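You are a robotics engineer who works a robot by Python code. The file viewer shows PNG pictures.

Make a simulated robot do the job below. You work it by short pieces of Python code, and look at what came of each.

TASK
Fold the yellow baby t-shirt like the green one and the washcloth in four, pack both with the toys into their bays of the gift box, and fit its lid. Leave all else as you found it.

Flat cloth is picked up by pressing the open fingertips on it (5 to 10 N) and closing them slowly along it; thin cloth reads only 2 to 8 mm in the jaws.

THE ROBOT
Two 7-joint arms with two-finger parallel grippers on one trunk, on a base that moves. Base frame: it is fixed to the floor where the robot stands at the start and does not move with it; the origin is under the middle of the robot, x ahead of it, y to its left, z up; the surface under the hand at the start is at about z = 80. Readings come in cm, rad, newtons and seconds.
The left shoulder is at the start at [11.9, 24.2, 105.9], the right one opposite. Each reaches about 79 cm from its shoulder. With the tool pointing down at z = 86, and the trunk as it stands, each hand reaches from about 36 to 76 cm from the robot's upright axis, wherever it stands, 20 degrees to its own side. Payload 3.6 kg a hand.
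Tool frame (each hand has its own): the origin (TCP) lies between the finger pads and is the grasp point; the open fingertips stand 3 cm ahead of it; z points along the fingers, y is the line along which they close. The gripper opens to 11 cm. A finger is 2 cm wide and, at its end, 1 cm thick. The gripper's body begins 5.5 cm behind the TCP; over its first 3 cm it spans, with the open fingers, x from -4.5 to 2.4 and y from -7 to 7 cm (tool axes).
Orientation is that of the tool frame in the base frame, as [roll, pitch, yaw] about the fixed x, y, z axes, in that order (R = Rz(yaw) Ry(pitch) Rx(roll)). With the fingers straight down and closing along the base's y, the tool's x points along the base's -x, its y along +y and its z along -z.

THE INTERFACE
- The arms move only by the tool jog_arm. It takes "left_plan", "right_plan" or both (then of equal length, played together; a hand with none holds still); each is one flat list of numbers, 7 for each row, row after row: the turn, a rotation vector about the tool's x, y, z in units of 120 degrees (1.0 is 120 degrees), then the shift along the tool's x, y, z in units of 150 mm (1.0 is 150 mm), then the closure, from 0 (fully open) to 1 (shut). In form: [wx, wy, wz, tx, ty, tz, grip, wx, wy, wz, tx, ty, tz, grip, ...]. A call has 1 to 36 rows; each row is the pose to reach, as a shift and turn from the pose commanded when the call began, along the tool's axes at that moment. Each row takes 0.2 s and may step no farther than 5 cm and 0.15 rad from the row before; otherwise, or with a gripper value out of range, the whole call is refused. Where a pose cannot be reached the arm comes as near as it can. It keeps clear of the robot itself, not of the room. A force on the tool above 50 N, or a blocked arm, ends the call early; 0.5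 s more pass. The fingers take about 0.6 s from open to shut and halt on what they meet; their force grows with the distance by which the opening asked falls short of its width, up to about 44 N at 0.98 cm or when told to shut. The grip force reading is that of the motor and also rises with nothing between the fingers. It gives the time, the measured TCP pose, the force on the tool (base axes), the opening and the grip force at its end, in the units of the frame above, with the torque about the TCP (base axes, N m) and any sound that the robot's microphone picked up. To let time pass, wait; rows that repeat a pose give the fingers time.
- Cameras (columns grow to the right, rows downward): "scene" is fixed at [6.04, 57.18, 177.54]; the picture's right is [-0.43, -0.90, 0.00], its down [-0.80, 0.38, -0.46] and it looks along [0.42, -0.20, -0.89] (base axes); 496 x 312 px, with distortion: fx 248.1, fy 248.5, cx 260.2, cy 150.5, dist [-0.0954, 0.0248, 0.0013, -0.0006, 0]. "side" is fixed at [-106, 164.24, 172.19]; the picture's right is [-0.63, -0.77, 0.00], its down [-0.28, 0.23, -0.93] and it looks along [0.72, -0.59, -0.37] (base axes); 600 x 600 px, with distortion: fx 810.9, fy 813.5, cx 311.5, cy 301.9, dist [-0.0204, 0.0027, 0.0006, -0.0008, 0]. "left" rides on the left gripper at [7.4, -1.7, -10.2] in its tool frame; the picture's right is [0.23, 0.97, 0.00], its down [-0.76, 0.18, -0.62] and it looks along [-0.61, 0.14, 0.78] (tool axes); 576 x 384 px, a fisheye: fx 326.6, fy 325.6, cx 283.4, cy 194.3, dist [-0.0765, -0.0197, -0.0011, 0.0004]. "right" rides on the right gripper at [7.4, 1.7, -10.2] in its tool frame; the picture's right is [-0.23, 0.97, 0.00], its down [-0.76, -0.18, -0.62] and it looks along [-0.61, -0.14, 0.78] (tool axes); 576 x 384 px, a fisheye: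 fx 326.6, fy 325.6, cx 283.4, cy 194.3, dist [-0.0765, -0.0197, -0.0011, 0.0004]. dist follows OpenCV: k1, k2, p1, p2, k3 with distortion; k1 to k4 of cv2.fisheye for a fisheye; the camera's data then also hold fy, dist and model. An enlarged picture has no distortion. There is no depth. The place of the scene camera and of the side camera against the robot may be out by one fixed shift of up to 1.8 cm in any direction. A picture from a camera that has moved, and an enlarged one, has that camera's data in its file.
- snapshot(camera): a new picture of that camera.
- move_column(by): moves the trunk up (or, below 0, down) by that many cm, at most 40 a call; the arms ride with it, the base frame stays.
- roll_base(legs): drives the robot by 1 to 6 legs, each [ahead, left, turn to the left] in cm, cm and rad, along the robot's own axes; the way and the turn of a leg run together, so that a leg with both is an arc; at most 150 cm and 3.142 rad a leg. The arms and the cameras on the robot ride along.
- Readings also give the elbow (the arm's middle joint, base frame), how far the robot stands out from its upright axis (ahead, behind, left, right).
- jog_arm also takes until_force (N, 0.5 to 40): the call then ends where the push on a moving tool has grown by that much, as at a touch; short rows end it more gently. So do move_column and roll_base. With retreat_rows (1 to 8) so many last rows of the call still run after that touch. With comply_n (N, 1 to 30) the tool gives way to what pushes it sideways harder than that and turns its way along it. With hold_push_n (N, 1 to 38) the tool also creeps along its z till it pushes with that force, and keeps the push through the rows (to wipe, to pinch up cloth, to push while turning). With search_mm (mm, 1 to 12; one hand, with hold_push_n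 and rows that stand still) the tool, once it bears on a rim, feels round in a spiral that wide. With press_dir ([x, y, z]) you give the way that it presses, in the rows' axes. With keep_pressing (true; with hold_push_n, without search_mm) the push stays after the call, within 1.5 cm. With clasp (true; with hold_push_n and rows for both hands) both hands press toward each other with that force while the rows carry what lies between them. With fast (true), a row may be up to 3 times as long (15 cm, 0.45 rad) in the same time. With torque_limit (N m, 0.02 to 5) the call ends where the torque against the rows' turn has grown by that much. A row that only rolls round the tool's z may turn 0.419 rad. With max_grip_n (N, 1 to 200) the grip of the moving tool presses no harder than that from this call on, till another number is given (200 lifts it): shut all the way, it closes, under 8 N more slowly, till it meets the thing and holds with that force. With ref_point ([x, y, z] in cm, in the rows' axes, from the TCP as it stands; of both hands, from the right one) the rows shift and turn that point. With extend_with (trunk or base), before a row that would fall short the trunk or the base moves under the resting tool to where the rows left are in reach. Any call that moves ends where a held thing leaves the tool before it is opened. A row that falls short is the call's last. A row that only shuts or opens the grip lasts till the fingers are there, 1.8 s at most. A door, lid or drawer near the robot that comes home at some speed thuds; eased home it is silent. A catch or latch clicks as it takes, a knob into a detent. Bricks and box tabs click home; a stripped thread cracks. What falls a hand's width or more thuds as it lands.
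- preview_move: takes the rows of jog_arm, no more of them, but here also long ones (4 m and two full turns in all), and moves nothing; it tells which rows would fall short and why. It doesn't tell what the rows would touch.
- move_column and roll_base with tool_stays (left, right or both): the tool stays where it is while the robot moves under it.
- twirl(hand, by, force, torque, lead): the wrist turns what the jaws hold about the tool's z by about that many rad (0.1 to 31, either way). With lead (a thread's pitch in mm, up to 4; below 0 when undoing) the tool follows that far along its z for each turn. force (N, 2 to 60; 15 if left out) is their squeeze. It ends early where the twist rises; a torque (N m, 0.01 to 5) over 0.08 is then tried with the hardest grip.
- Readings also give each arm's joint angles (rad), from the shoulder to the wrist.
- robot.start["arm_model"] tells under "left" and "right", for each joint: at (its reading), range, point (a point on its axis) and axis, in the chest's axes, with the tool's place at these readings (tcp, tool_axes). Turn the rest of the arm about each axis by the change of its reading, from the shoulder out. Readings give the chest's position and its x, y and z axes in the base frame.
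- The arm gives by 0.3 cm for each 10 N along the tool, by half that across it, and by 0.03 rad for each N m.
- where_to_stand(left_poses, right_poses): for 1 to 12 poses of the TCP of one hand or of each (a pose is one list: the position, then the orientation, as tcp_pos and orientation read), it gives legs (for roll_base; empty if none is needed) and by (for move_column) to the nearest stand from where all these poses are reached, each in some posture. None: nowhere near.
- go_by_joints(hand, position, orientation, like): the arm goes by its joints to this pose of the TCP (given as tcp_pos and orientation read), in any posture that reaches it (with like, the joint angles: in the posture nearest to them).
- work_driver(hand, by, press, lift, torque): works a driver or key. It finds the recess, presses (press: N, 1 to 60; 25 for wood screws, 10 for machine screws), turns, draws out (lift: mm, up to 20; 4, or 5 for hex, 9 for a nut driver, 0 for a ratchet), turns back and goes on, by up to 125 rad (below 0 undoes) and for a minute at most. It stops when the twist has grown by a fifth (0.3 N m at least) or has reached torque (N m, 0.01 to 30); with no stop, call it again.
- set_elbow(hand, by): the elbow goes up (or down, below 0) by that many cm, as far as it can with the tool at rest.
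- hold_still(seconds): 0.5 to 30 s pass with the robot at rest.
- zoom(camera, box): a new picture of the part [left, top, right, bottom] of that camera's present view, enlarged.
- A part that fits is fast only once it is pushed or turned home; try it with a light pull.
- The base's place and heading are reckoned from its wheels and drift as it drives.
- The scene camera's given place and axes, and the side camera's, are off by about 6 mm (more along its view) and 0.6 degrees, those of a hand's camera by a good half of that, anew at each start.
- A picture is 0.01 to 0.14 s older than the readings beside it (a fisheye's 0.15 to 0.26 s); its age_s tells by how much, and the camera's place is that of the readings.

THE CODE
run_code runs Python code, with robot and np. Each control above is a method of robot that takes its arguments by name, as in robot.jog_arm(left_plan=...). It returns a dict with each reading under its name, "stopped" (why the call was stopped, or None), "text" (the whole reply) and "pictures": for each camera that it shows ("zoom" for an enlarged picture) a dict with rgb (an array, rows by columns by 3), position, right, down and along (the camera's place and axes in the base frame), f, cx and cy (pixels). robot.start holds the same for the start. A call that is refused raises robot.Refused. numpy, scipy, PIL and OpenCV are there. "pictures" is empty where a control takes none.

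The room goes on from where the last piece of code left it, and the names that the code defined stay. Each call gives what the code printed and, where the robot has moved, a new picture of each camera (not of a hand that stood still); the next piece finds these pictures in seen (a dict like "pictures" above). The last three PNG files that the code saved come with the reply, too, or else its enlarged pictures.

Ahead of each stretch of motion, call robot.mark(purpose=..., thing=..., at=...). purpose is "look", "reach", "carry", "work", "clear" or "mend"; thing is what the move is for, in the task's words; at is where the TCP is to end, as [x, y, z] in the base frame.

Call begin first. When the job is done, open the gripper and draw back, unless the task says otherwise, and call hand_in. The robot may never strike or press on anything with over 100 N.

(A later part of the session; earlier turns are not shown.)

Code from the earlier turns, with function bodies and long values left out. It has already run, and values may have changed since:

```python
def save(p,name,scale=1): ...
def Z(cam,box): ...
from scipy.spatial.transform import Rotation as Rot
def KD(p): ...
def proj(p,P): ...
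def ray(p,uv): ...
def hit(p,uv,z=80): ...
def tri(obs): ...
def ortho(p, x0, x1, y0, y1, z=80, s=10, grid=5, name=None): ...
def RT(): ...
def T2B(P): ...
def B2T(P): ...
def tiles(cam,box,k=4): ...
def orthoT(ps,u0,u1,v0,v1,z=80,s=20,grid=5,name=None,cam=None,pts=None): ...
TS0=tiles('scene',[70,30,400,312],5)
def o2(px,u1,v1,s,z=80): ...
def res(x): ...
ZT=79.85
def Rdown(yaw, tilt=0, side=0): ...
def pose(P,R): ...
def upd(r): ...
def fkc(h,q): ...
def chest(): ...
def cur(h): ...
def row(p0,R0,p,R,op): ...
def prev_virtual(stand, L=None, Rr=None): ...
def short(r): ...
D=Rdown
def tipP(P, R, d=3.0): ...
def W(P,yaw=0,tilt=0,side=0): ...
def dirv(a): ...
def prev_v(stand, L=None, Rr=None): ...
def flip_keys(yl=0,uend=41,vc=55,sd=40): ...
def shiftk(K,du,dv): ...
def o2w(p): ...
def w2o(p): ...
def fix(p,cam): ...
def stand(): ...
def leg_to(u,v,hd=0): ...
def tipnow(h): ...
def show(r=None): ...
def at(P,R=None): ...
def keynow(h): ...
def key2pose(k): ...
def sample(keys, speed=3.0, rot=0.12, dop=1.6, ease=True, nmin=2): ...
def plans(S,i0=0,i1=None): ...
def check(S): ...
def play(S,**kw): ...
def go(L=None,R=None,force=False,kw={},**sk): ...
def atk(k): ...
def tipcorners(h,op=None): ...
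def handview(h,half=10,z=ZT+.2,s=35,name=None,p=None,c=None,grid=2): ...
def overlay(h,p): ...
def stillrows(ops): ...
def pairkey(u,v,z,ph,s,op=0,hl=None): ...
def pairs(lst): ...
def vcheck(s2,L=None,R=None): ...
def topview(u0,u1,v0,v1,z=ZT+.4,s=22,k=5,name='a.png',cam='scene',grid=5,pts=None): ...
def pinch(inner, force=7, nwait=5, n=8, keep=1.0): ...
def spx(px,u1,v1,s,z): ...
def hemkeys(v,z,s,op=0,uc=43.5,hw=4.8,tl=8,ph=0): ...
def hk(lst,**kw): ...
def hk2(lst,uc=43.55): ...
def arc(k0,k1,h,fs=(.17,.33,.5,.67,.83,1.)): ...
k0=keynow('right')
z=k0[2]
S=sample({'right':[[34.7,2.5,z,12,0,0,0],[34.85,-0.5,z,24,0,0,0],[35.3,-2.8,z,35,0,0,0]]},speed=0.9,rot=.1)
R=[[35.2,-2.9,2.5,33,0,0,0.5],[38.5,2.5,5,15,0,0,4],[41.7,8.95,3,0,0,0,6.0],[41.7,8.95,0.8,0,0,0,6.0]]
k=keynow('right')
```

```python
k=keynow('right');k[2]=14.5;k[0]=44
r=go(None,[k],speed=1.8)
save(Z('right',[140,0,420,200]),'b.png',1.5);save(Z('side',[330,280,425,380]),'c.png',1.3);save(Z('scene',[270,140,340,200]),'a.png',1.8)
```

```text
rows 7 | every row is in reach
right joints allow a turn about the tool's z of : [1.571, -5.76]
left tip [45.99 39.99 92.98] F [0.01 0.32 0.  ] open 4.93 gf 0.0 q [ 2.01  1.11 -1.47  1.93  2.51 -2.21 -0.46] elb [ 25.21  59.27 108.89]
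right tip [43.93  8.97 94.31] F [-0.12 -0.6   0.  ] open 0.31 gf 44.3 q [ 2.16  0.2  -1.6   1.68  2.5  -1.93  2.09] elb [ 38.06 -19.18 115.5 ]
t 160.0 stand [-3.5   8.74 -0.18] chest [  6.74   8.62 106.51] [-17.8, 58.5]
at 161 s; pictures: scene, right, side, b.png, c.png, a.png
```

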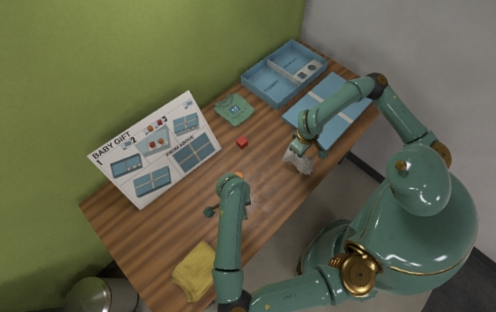

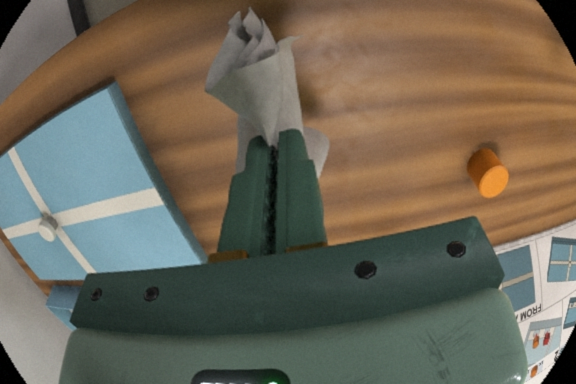

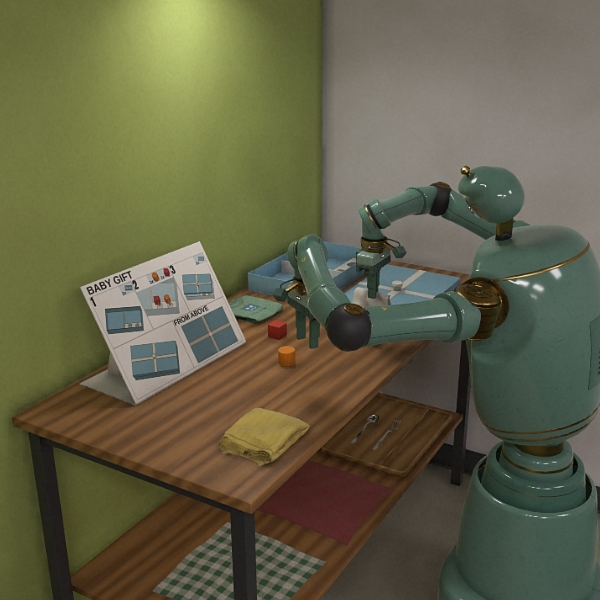

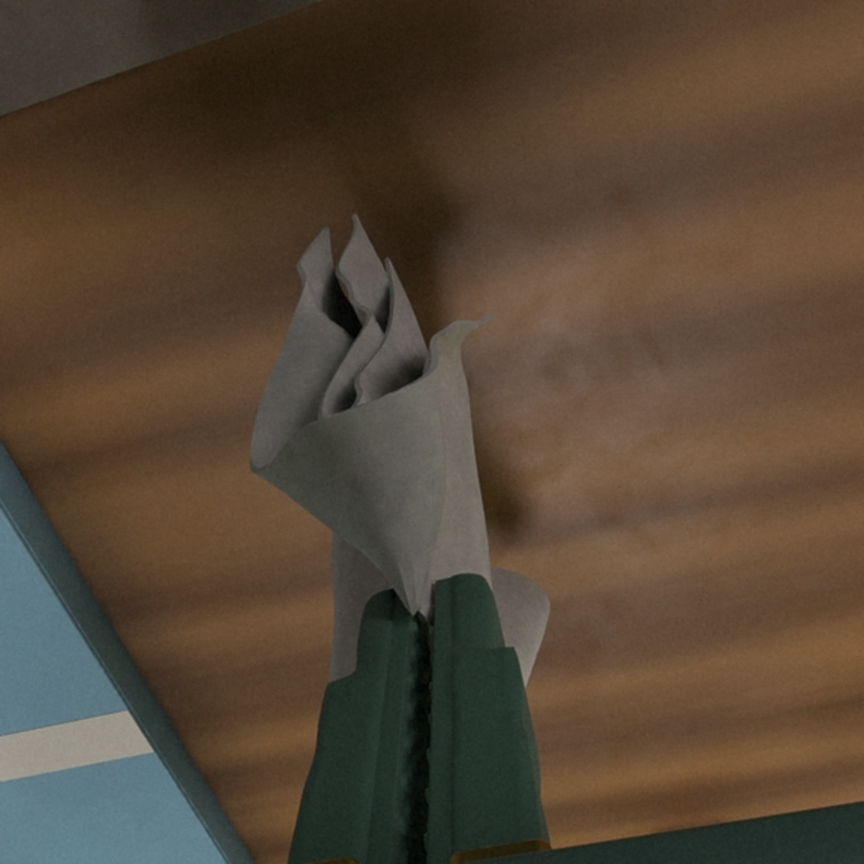

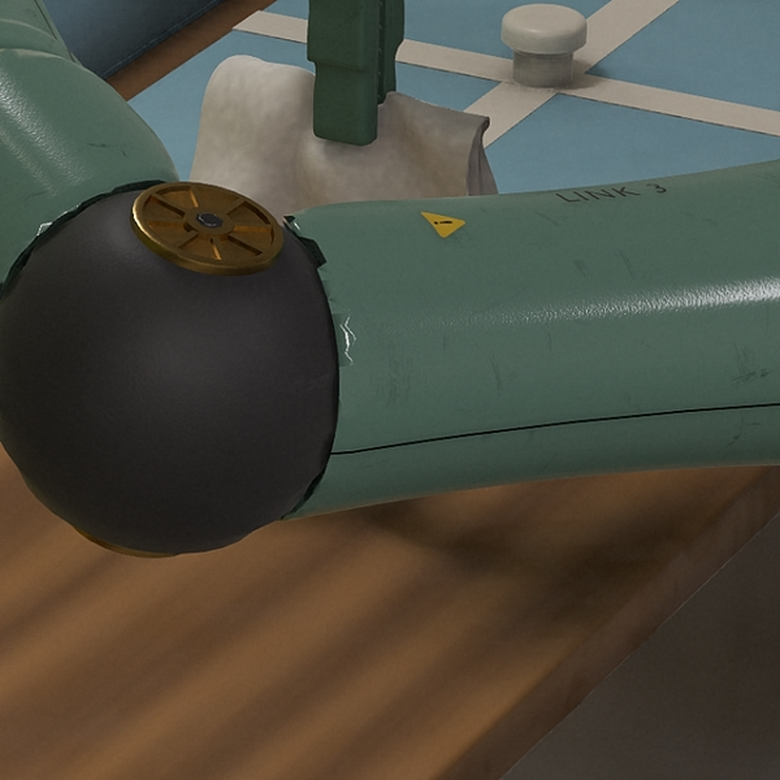

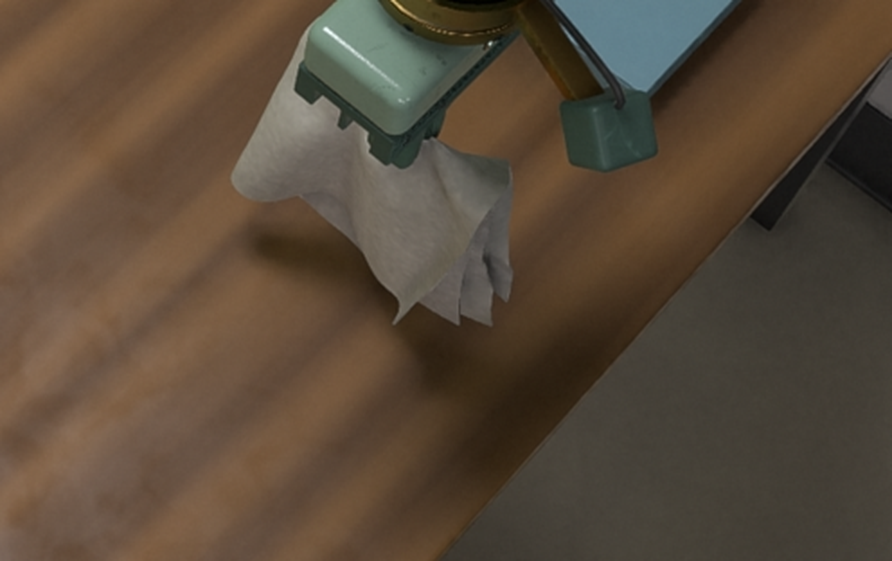

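```python
Lb=[[60,10,30,-90,0,-30,0],[88,-19.2,25,-90,0,-45,0],[89,-19.2,16,-90,0,-45,0],[77.5,-19.2,4.5,-90,0,-28,0]]
Rb=[[60,-20,22,60,0,20,0],[91,-39.5,18,90,0,45,0],[91.5,-39.5,10.5,90,0,45,0],[84,-39.5,2.5,90,0,30,0]]
for s2 in[(9,-2,-25),(9,-5,-20),(10,-8,-15),(8,-4,-25),(10,-6,-20)]:
    print(s2,'L',vcheck(s2,Lb,None)[:200]);print(s2,'R',vcheck(s2,None,Rb)[:200])
for s2 in[(8,-8,0),(6,-8,0),(9,-8,-5)]:
    print(s2,'R',vcheck(s2,None,Rb)[:200])
L=[[44.5,52,9,-160,0,6,4],[43.4,56.3,4.5,-180,0,11,3.8]];k=keynow('right');R=[list(k+[0,0,2,0,0,0,0]),list(k+[0,0,4,0,0,0,0])]
robot.mark(purpose='reach',thing='yellow baby t-shirt',at=atk(L[-1]))
r=go(L,R,speed=3,rot=.14)
handview('left',half=11,s=38,z=ZT+1.0,grid=1,name='a.png');save(Z('left',[100,0,400,260]),'b.png',1.4)
```

```text
(9, -2, -25) L every row is in reach
(9, -2, -25) R right hand would fall short: row 2, 3, 4 (row 2: the arm is stretched; short by 9.7 cm and 0.192 rad; the last pose is in reach with the trunk moved by -10.0 cm)
(9, -5, -20) L every row is in reach
(9, -5, -20) R right hand would fall short: row 2, 3, 4 (row 2: the arm is stretched; short by 5.7 cm and 0.105 rad; the last pose is in reach with the trunk moved by -15.0 cm)
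(10, -8, -15) L every row is in reach
(10, -8, -15) R right hand would fall short: row 2, 3 (row 2: the arm is stretched; short by 0.5 cm and 0.0 rad; another posture of the arm reaches the last pose)
(8, -4, -25) L every row is in reach
(8, -4, -25) R right hand would fall short: row 2, 3, 4 (row 2: the arm is stretched; short by 11.2 cm and 0.209 rad; the last pose is in reach with the trunk moved by -15.0 cm)
(10, -6, -20) L every row is in reach
(10, -6, -20) R right hand would fall short: row 2, 3, 4 (row 2: the arm is stretched; short by 4.0 cm and 0.07 rad; the last pose is in reach with the trunk moved by -15.0 cm)
(8, -8, 0) R every row is in reach
(6, -8, 0) R every row is in reach
(9, -8, -5) R every row is in reach
rows 9 | every row is in reach
left joints allow a turn about the tool's z of : [1.047, -4.887]
right joints allow a turn about the tool's z of : [1.396, -5.76]
left tip [43.3  56.35 84.38] F [ 0.15 -0.16  0.3 ] open 3.92 gf 0.1 q [ 1.58  1.41 -1.27  1.9   2.1  -2.12 -1.94] elb [ 16.62  63.08 104.79]
right tip [43.97  8.95 98.31] F [-0.05 -0.41 -0.2 ] open 0.31 gf 44.2 q [ 2.25  0.2  -1.59  1.63  2.61 -1.98  2.08] elb [ 37.19 -18.96 118.09]
t 163.6 stand [-3.5   8.74 -0.18] chest [  6.73   8.62 106.52] [-17.8, 58.5]
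at 164 s; pictures: scene, right, left, side, a.png, b.png
```

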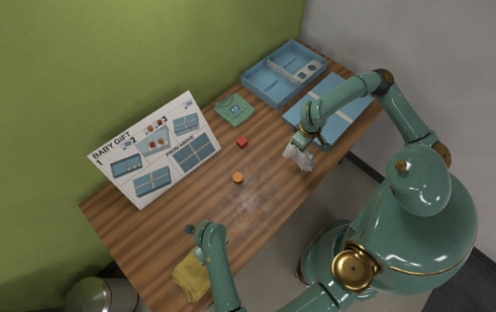

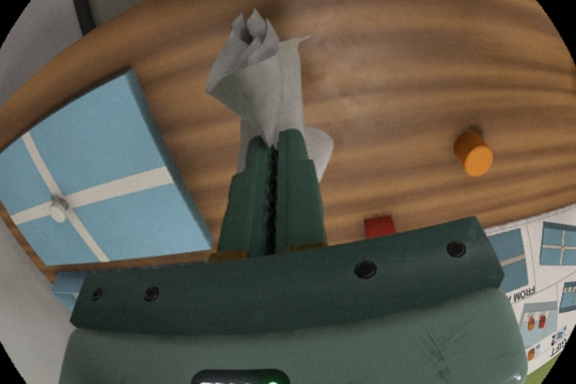

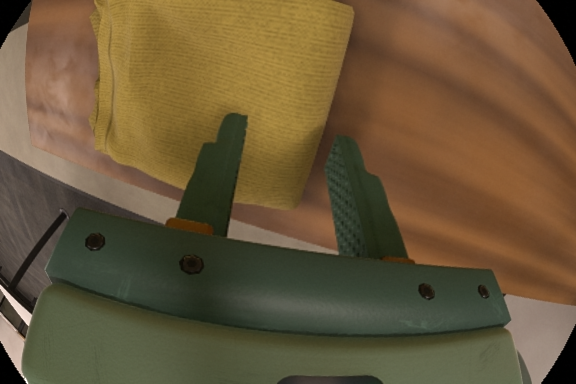

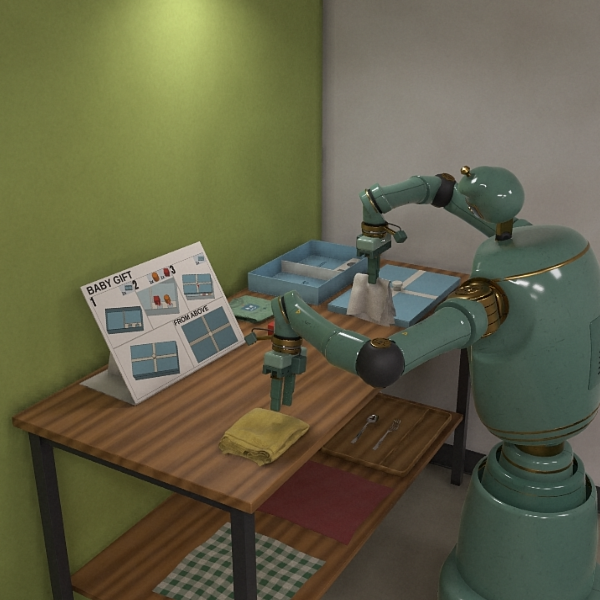

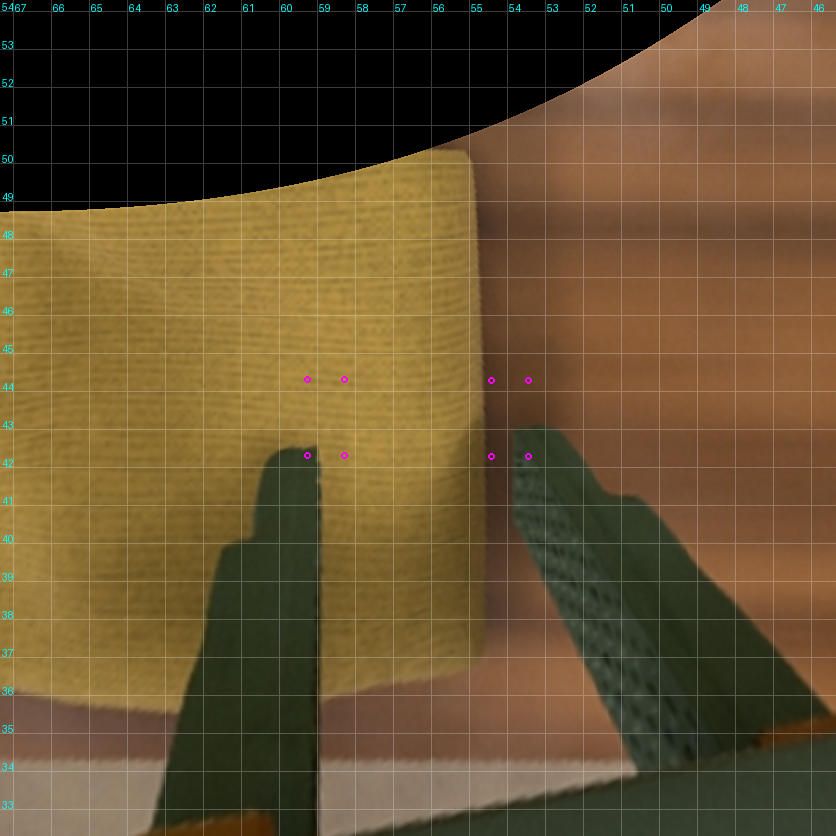

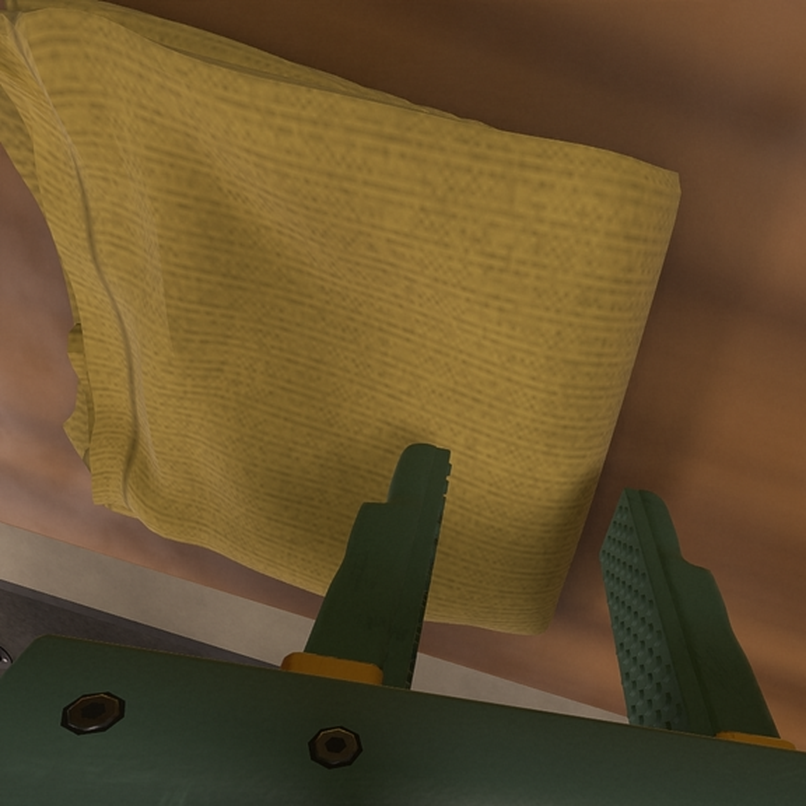

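```python
L=[[43.3,55.85,1.5,-180,0,11,4.3]]
robot.mark(purpose='reach',thing='yellow baby t-shirt',at=atk(L[-1]))
r=go(L,None,speed=1.5)
r=pinch({'left':(0,1)},force=8,n=9,nwait=6,keep=.9)
save(Z('left',[100,0,400,260]),'b.png',1.4);save(Z('side',[205,385,315,475]),'c.png',1.5)
```

```text
rows 4 | every row is in reach
left joints allow a turn about the tool's z of : [1.047, -4.887]
left tip [43.37 55.79 81.36] F [-0.22 -0.02  0.7 ] open 4.23 gf 0.3 q [ 1.51  1.4  -1.29  1.91  2.   -2.   -1.98] elb [ 16.7   63.03 104.13]
right tip [43.89  8.96 98.35] F [-0.27 -0.43 -0.3 ] open 0.31 gf 43.9 q [ 2.25  0.2  -1.59  1.63  2.62 -1.97  2.08] elb [ 37.16 -19.05 118.2 ]
t 164.9 stand [-3.5   8.74 -0.18] chest [  6.72   8.62 106.52] [-17.8, 58.5]
left joints allow a turn about the tool's z of : [0.873, -5.061]
left tip [43.32 57.66 80.51] F [-0.15 -2.08  7.1 ] open 0.59 gf 31.7 q [ 1.48  1.42 -1.28  1.86  1.96 -1.95 -2.06] elb [ 16.11  63.13 104.1 ]
right tip [43.88  8.91 98.36] F [-0.18 -0.47 -0.3 ] open 0.31 gf 43.9 q [ 2.25  0.2  -1.59  1.63  2.62 -1.97  2.08] elb [ 37.16 -19.05 118.2 ]
t 168.4 stand [-3.5   8.74 -0.18] chest [  6.7    8.55 106.53] [-17.8, 58.5]
at 169 s; pictures: scene, left, side, b.png, c.png
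```

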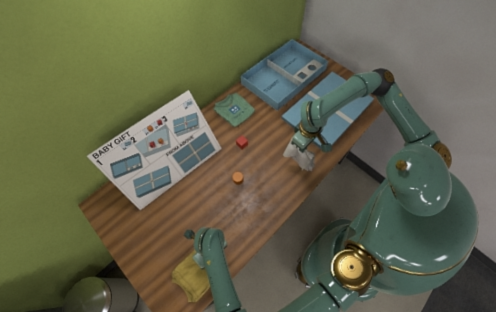

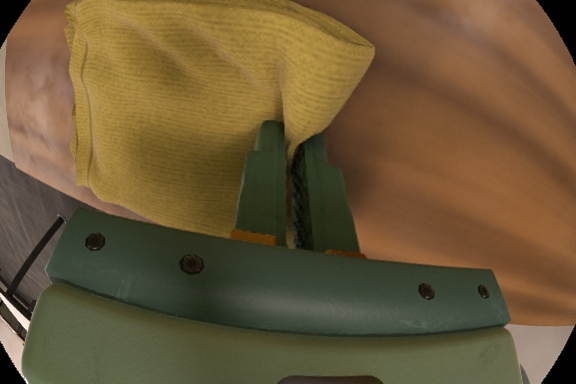

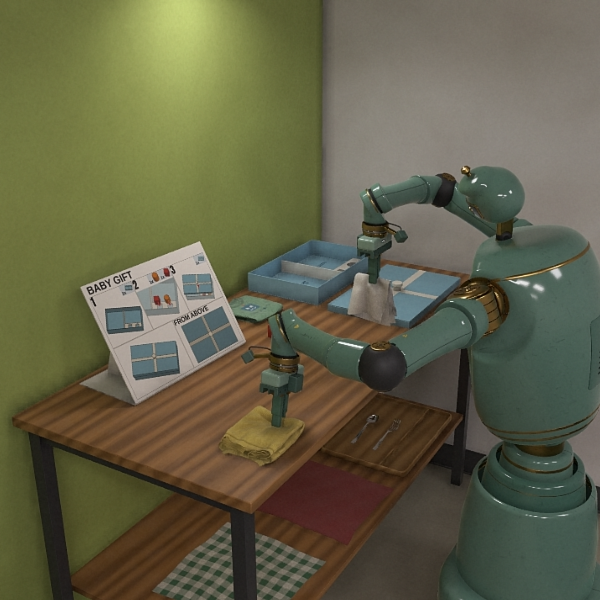

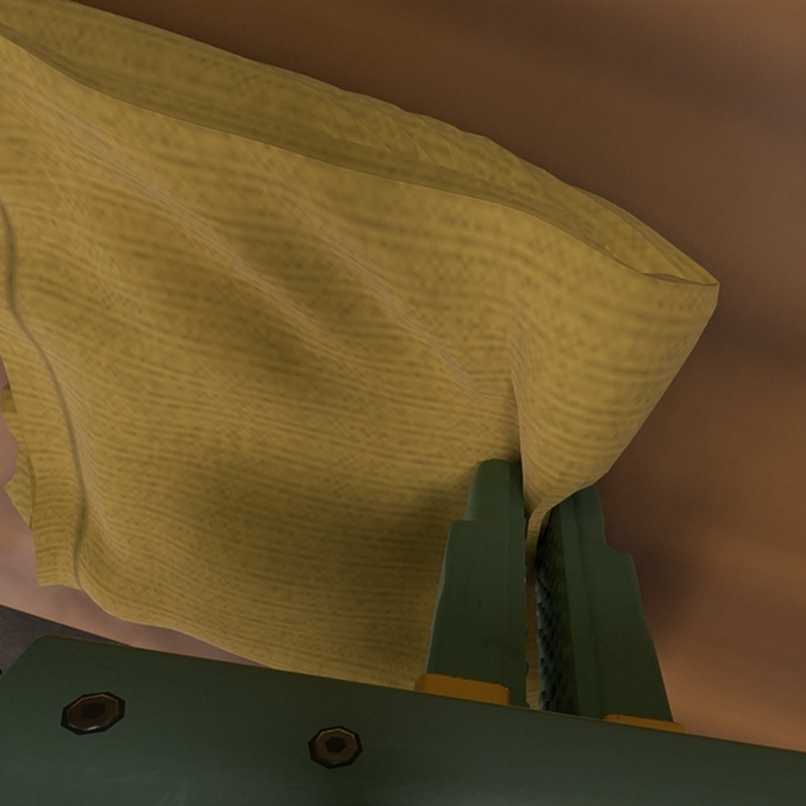

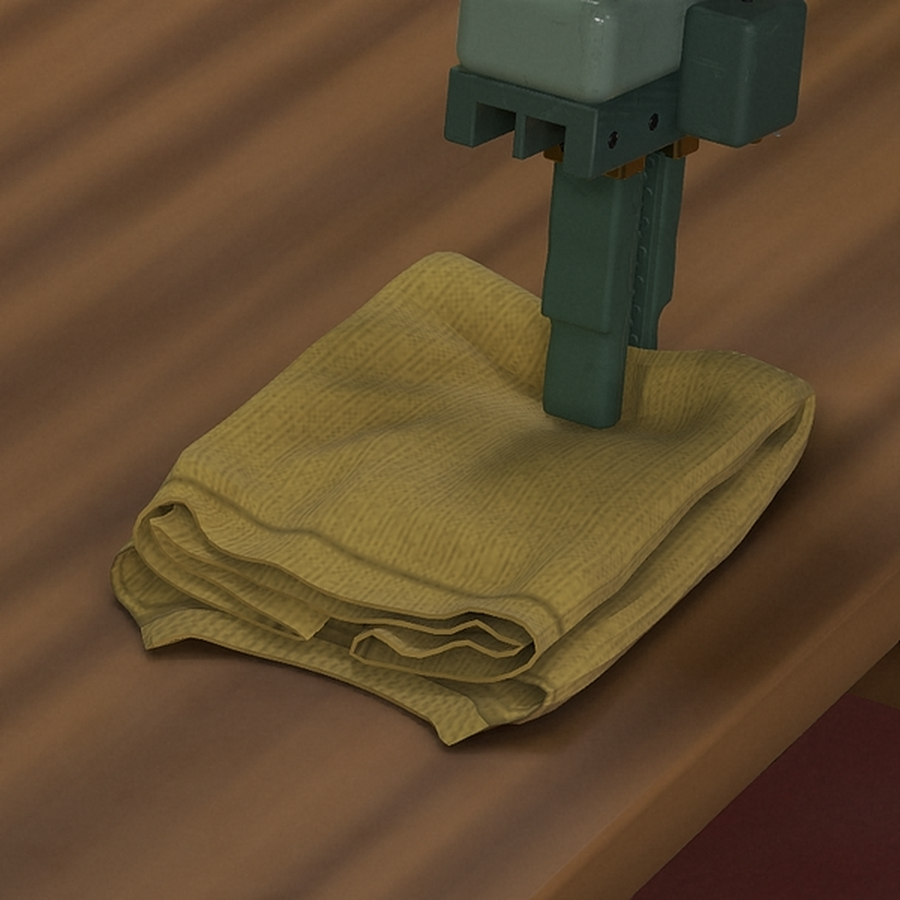

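```python
L=[[43.5,58.5,6,-180,0,8,0],[44.5,59.5,13,-178,0,2,0],[46,58,19.5,-170,0,-6,0]]
robot.mark(purpose='carry',thing='yellow baby t-shirt',at=atk([77.5,-19.2,4.5,-90,0,-28,0]))
r=go(L,None,speed=2.0)
save(Z('left',[100,0,400,260]),'b.png',1.4);save(Z('side',[195,305,335,475]),'c.png',1.5);save(Z('scene',[150,200,250,290]),'a.png',1.8)
```

```text
rows 11 | every row is in reach
left joints allow a turn about the tool's z of : [1.396, -5.061]
left tip [45.98 58.2  99.02] F [ 0.14 -0.48 -0.5 ] open 0.56 gf 30.1 q [ 2.04  1.31 -1.31  1.48  2.75 -2.6  -1.68] elb [ 19.35  62.13 108.61]
right tip [43.93  8.97 98.32] F [-0.24 -0.34 -0.3 ] open 0.31 gf 44.0 q [ 2.26  0.2  -1.59  1.63  2.62 -1.98  2.08] elb [ 37.16 -19.02 118.09]
t 171.3 stand [-3.5   8.74 -0.18] chest [  6.79   8.64 106.45] [-17.8, 58.5]
at 173 s; pictures: scene, left, side, b.png, c.png, a.png
```

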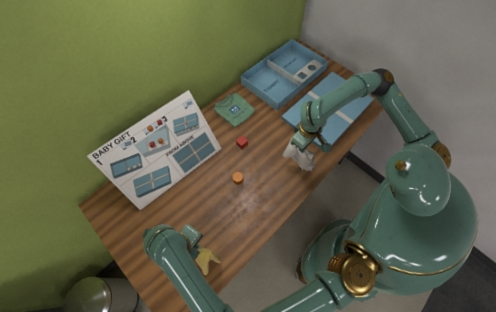

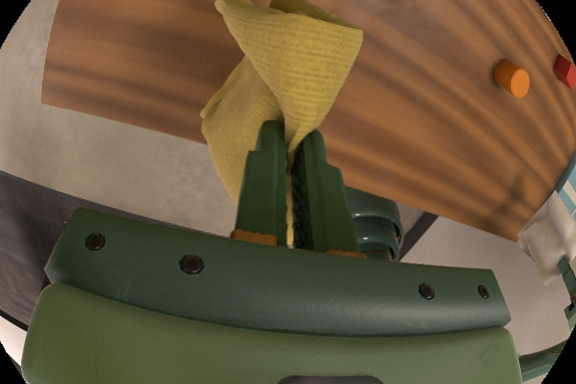

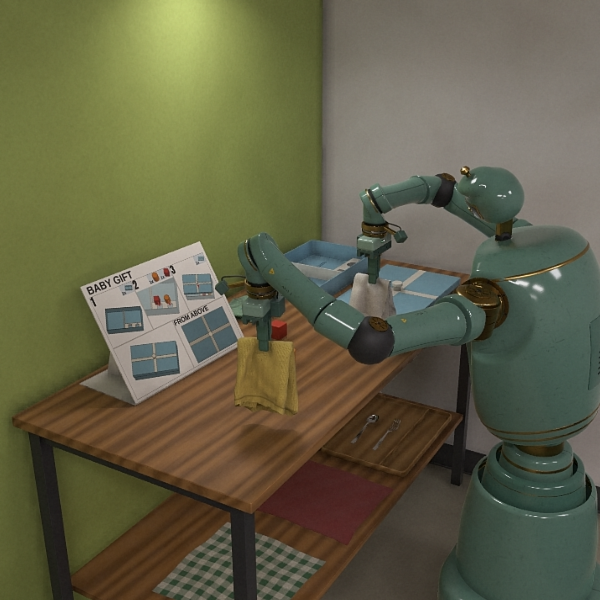

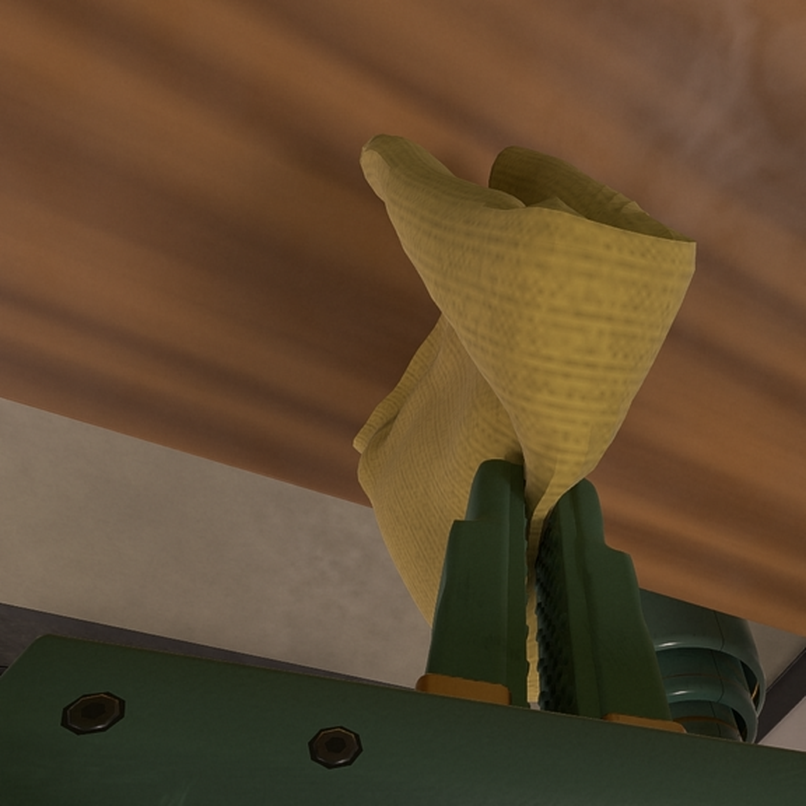

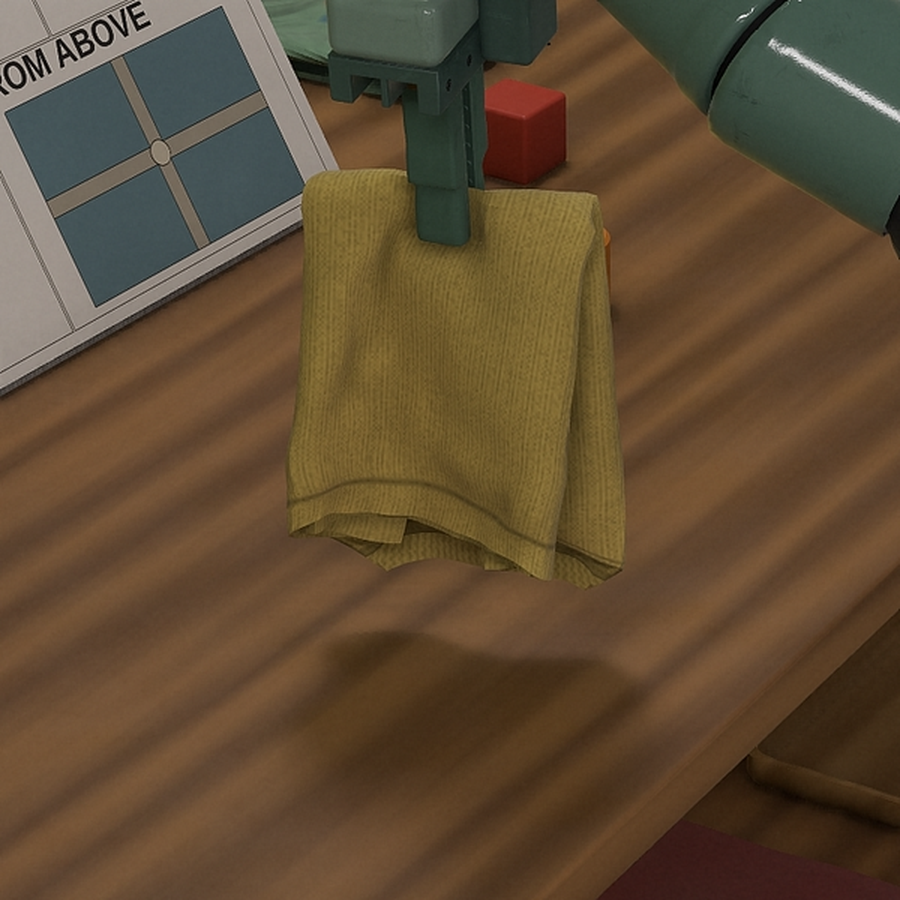

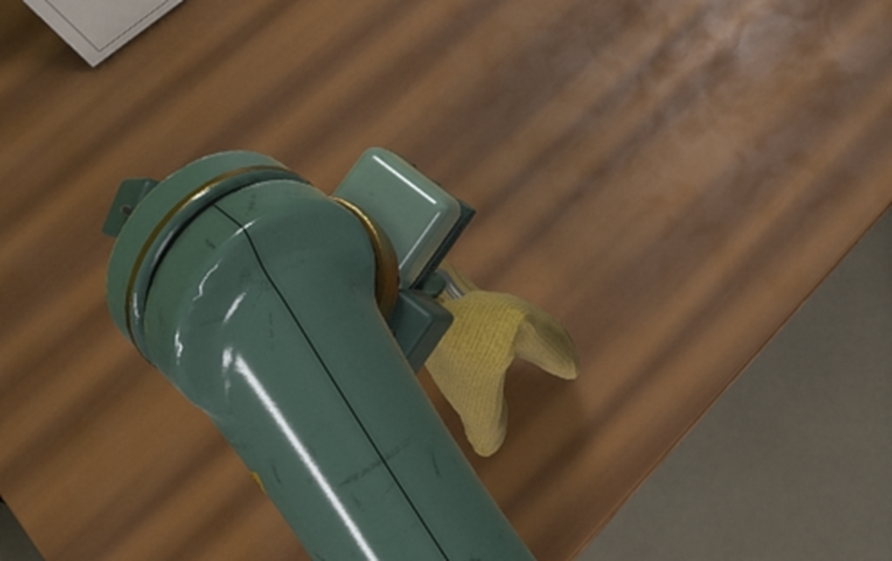

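```python
def shoulderR(s,cx=12.1):
    h=np.radians(s[2]);return np.array([s[0]+cx*np.cos(h)+24.2*np.sin(h),s[1]+cx*np.sin(h)-24.2*np.cos(h),105.9])
def elbow_vmin(k,s=None,cx=12.1):
    s=stand() if s is None else s
    R=D(k[3],k[4],k[5]);w=np.array([k[0],k[1],k[2]+ZT])-B2T(R.apply([0,0,22.]));sh=shoulderR(s,cx)
    d=np.linalg.norm(w-sh);n=(w-sh)/d;a=(31.4**2-29.6**2+d*d)/(2*d);r=np.sqrt(max(31.4**2-a*a,0))
    return round(float((sh+n*a)[1]-r*np.sqrt(1-n[1]**2)),1)
Lb=[[55,20,27,-105,0,-30,0],[88,-19.2,24,-90,0,-45,0],[89.5,-19.2,15,-90,0,-45,0],[77.5,-19.2,4.5,-90,0,-28,0]]
Rb=[[58,-18,21,60,0,20,0],[91,-39,18,90,0,45,0],[91.5,-39,10.5,90,0,45,0],[84,-39,2.5,90,0,30,0]]
for s2 in[(9,-10,-10),(10,-10,-12),(10,-9,-10),(9,-12,-8),(8,-12,-8),(9,-11,-12)]:
    print(s2,'L',vcheck(s2,Lb,None)[:150],'|| R',vcheck(s2,None,Rb)[:150],[elbow_vmin(k,s2) for k in Rb])
```

```text
(9, -10, -10) L every row is in reach || R every row is in reach [-42.9, -44.7, -44.6, -48.9]
(10, -10, -12) L every row is in reach || R every row is in reach [-42.9, -45.0, -45.0, -49.2]
(10, -9, -10) L every row is in reach || R every row is in reach [-43.0, -45.9, -45.9, -49.5]
(9, -12, -8) L every row is in reach || R every row is in reach [-43.1, -47.3, -47.2, -50.9]
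(8, -12, -8) L every row is in reach || R every row is in reach [-42.9, -45.4, -45.4, -49.7]
(9, -11, -12) L every row is in reach || R every row is in reach [-42.7, -43.2, -43.1, -48.4]
at 173 s; pictures: scene, side
```

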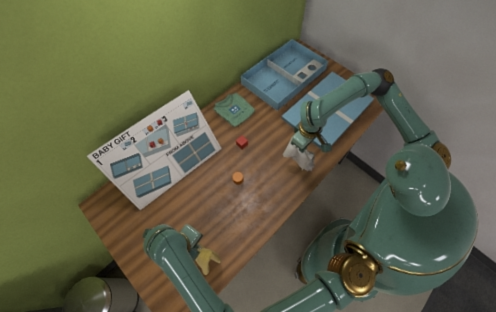

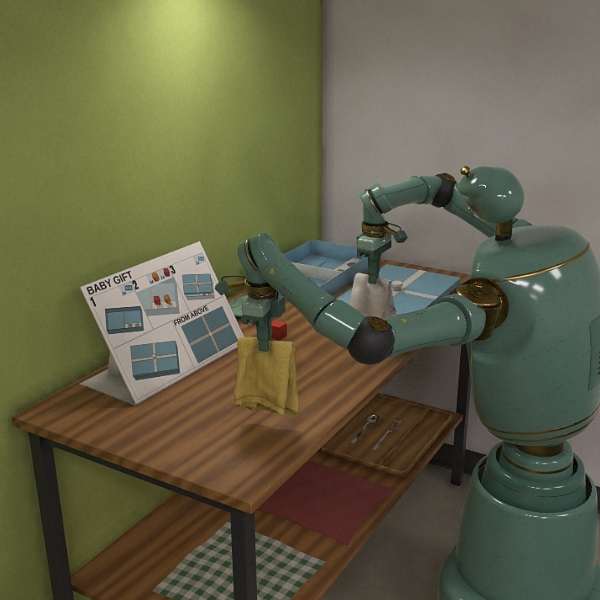

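```python
L=[[49,48,24,-135,0,-22,0],[50,36,25.5,-95,0,-34,0]];R=[[47,7,19.5,30,0,8,0],[50,3,20.5,70,0,22,0]]
robot.mark(purpose='carry',thing='yellow baby t-shirt',at=atk([77.5,-19.2,4.5,-90,0,-28,0]))
r=go(L,R,speed=3.0,rot=.11)
if r is not None and not r['stopped']:
    r=upd(robot.roll_base(legs=[leg_to(9,-10,-10)]));show(r)
    print(elbow_vmin(keynow('right')))
```

```text
rows 15 | every row is in reach
left joints allow a turn about the tool's z of : [3.491, -3.142]
right joints allow a turn about the tool's z of : [2.793, -4.363]
left tip [ 49.93  35.97 105.42] F [-0.01 -0.32  1.1 ] open 0.53 gf 29.5 q [ 2.2   1.13 -1.33  2.14  2.15 -1.96 -0.01] elb [ 23.65  59.66 112.  ]
right tip [ 50.05   3.   100.36] F [-0.11 -0.28  0.2 ] open 0.31 gf 43.7 q [ 2.09  0.29 -1.36  1.77  2.39 -2.41  1.12] elb [ 38.18 -21.99 113.71]
t 176.6 stand [-3.5   8.74 -0.18] chest [  6.77   8.62 106.43] [-17.8, 58.5]
left tip [ 66.56   7.41 105.4 ] F [ 0.37 -0.14  1.2 ] open 0.53 gf 28.2 q [ 2.2   1.13 -1.33  2.14  2.15 -1.96 -0.01] elb [ 44.85  35.45 112.  ]
right tip [ 60.72 -25.1  100.29] F [-0.05 -0.41  0.1 ] open 0.31 gf 43.7 q [ 2.09  0.29 -1.36  1.77  2.39 -2.41  1.12] elb [ 44.53 -47.52 113.7 ]
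t 179.7 stand [  9.1   -9.77 -10.44] chest [ 19.21 -11.82 106.41] [-17.8, 58.5]
-48.4
at 180 s; pictures: scene, right, left, side
```

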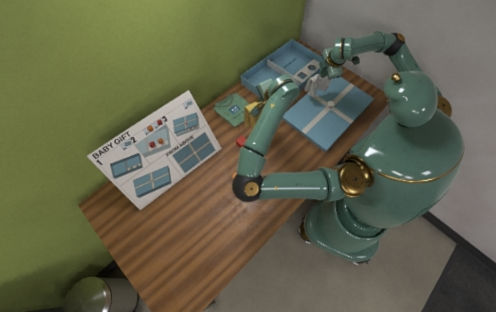

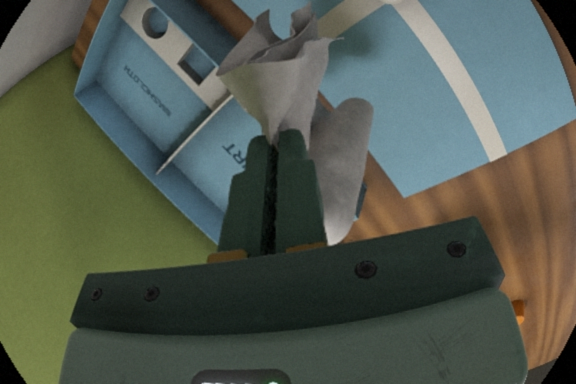

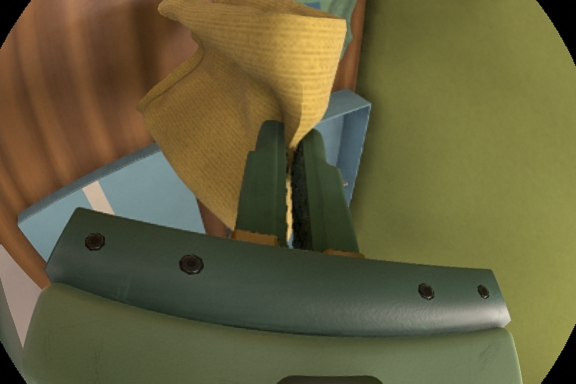

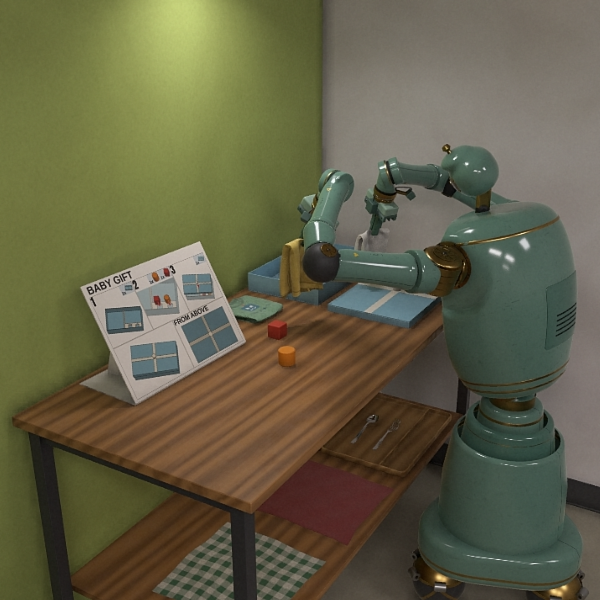

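```python
TRb=tiles('right',[60,0,520,250],2.5)
a=orthoT(TS0,66,100,-54,-5,z=ZT+5.9,s=15,cam='scene');b=orthoT(TRb,66,100,-54,-5,z=ZT+5.9,s=15,cam='right')
c=orthoT(TS0,50,84,-54,-5,z=ZT+2.0,s=15,cam='scene');d=orthoT(TRb,50,84,-54,-5,z=ZT+2.0,s=15,cam='right')
save(np.vstack([np.hstack([a,b]),np.hstack([c,d])]),'a.png')
e=orthoT(seen['left'],66,100,-35,5,z=ZT+5.9,s=15,cam='left');f=orthoT(seen['left'],36,70,-35,5,z=ZT+2.3,s=15,cam='left')
save(np.hstack([e,f]),'b.png')
save(Z('side',[255,220,405,320]),'c.png',1.6)
```

```text
at 182 s; pictures: a.png, b.png, c.png
```

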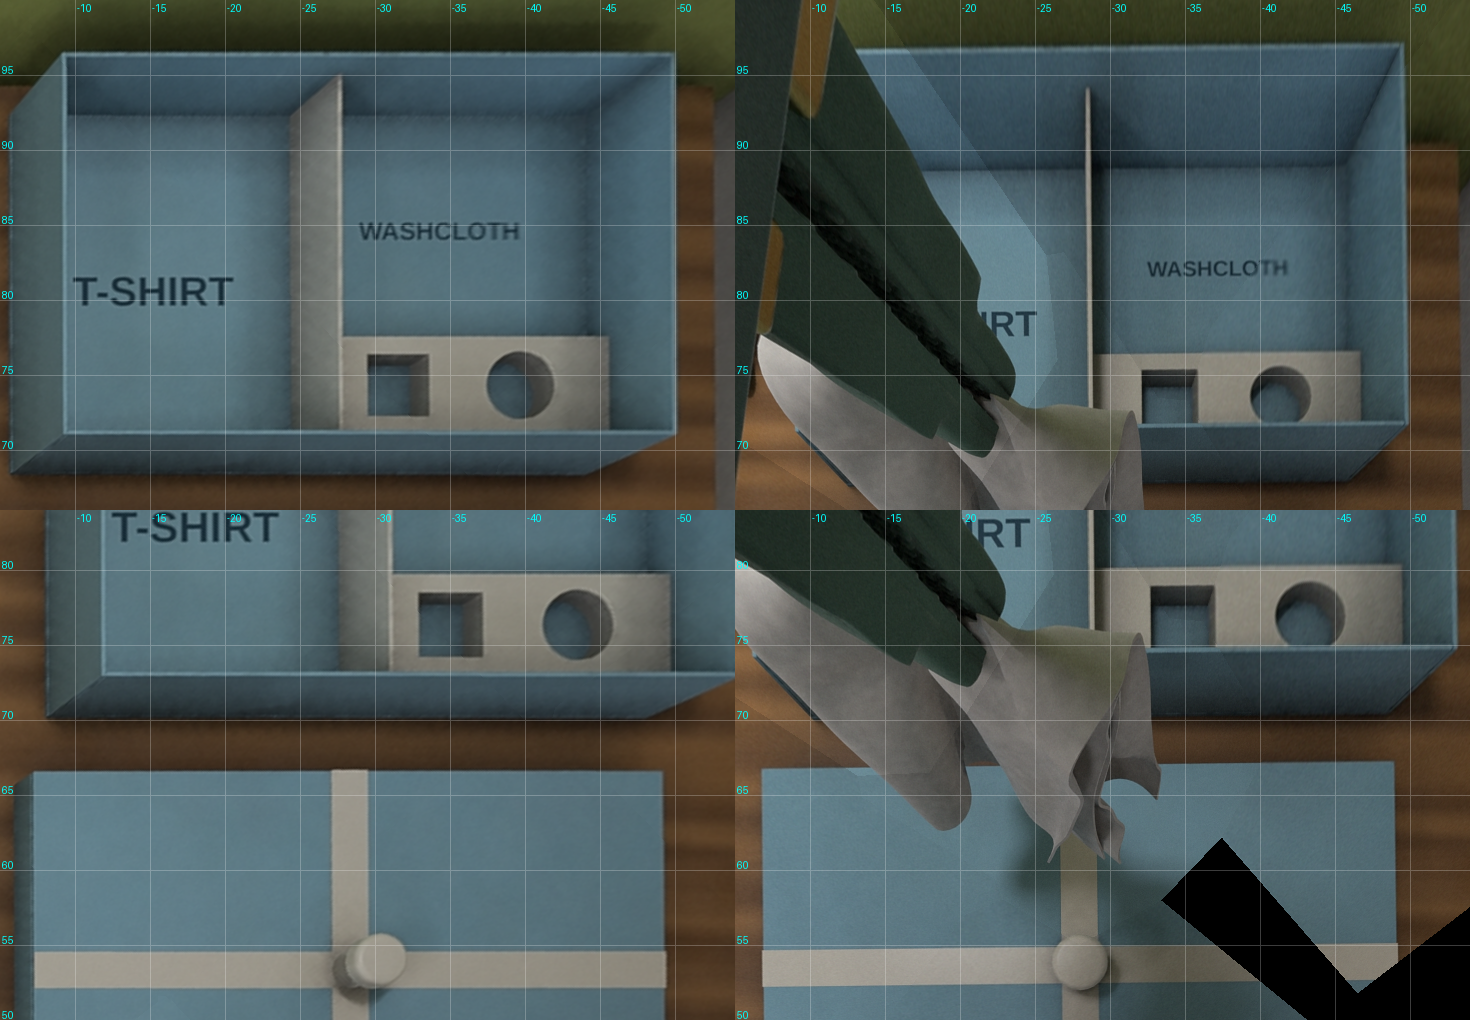

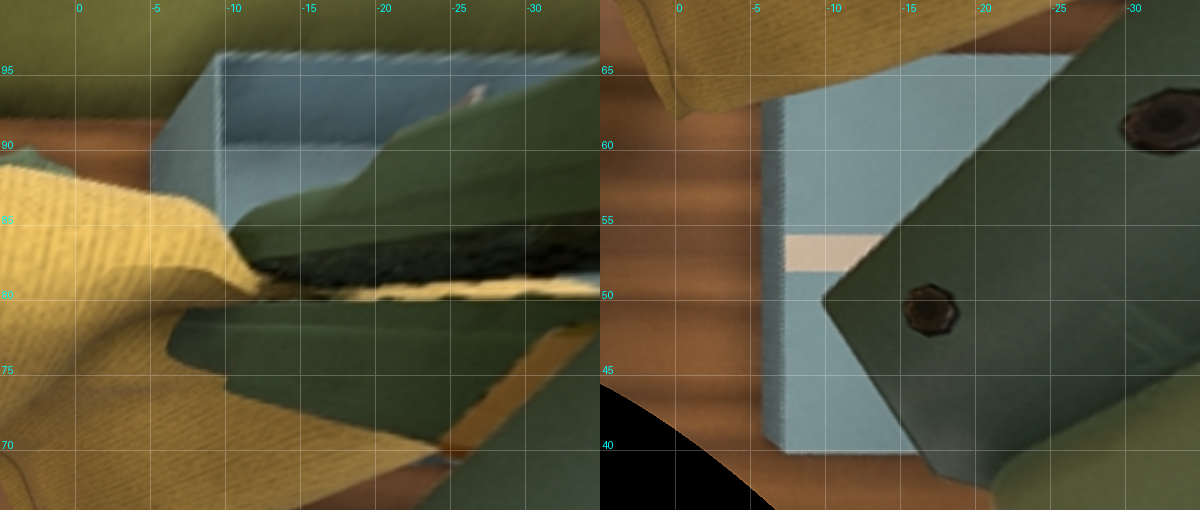

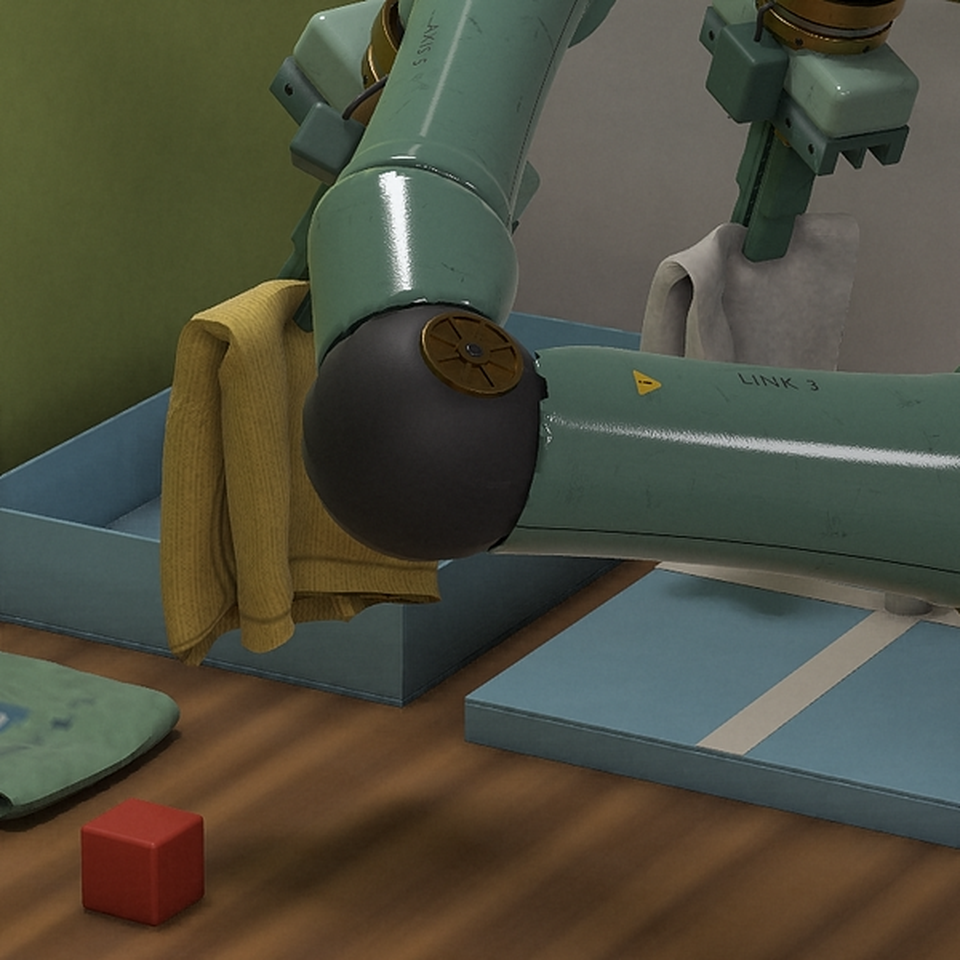

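```python
zs=fix(Z('side',[255,220,405,320]),'side');pl=fix(robot.snapshot(camera='left')['pictures']['left'],'left')
k=keynow('left');Rk=Rot.from_euler('z',-np.radians(k[3]+90))
for a,b in[((265,645),(161,10)),((438,598),(140,108))]:
    X,e=tri([(zs,np.array(a)/1.6),(pl,b)]);print(Rk.apply(B2T(X)-[k[0],k[1],k[2]+ZT]),e)
print(k)
for uu,tl in((92,45),(93.5,45),(93.5,52),(95,52)):
    print(uu,tl,vcheck(stand(),[[80,-12,25,-95,0,-42,0],[89,-19,23,-90,0,-tl,0],[uu,-19,16,-90,0,-tl,0],[76.5,-19,4,-90,0,-24,0]],None)[:160])
save(Z('scene',[225,60,305,140]),'a.png',2)
```

```text
[ -2.6    4.44 -13.96] [0.4 0.4]
[ -3.96  -4.08 -13.67] [0.11 0.11]
[  66.56    7.41   25.55 -105.35    0.11  -34.3     0.  ]
92 45 every row is in reach
93.5 45 left hand would fall short: row 3 (row 3: the arm is stretched; short by 1.5 cm and 0.0 rad; another posture of the arm reaches the last pose)
93.5 52 every row is in reach
95 52 left hand would fall short: row 3 (row 3: the arm is stretched; short by 0.3 cm and 0.0 rad; another posture of the arm reaches the last pose)
at 182 s; pictures: scene, side, a.png
```

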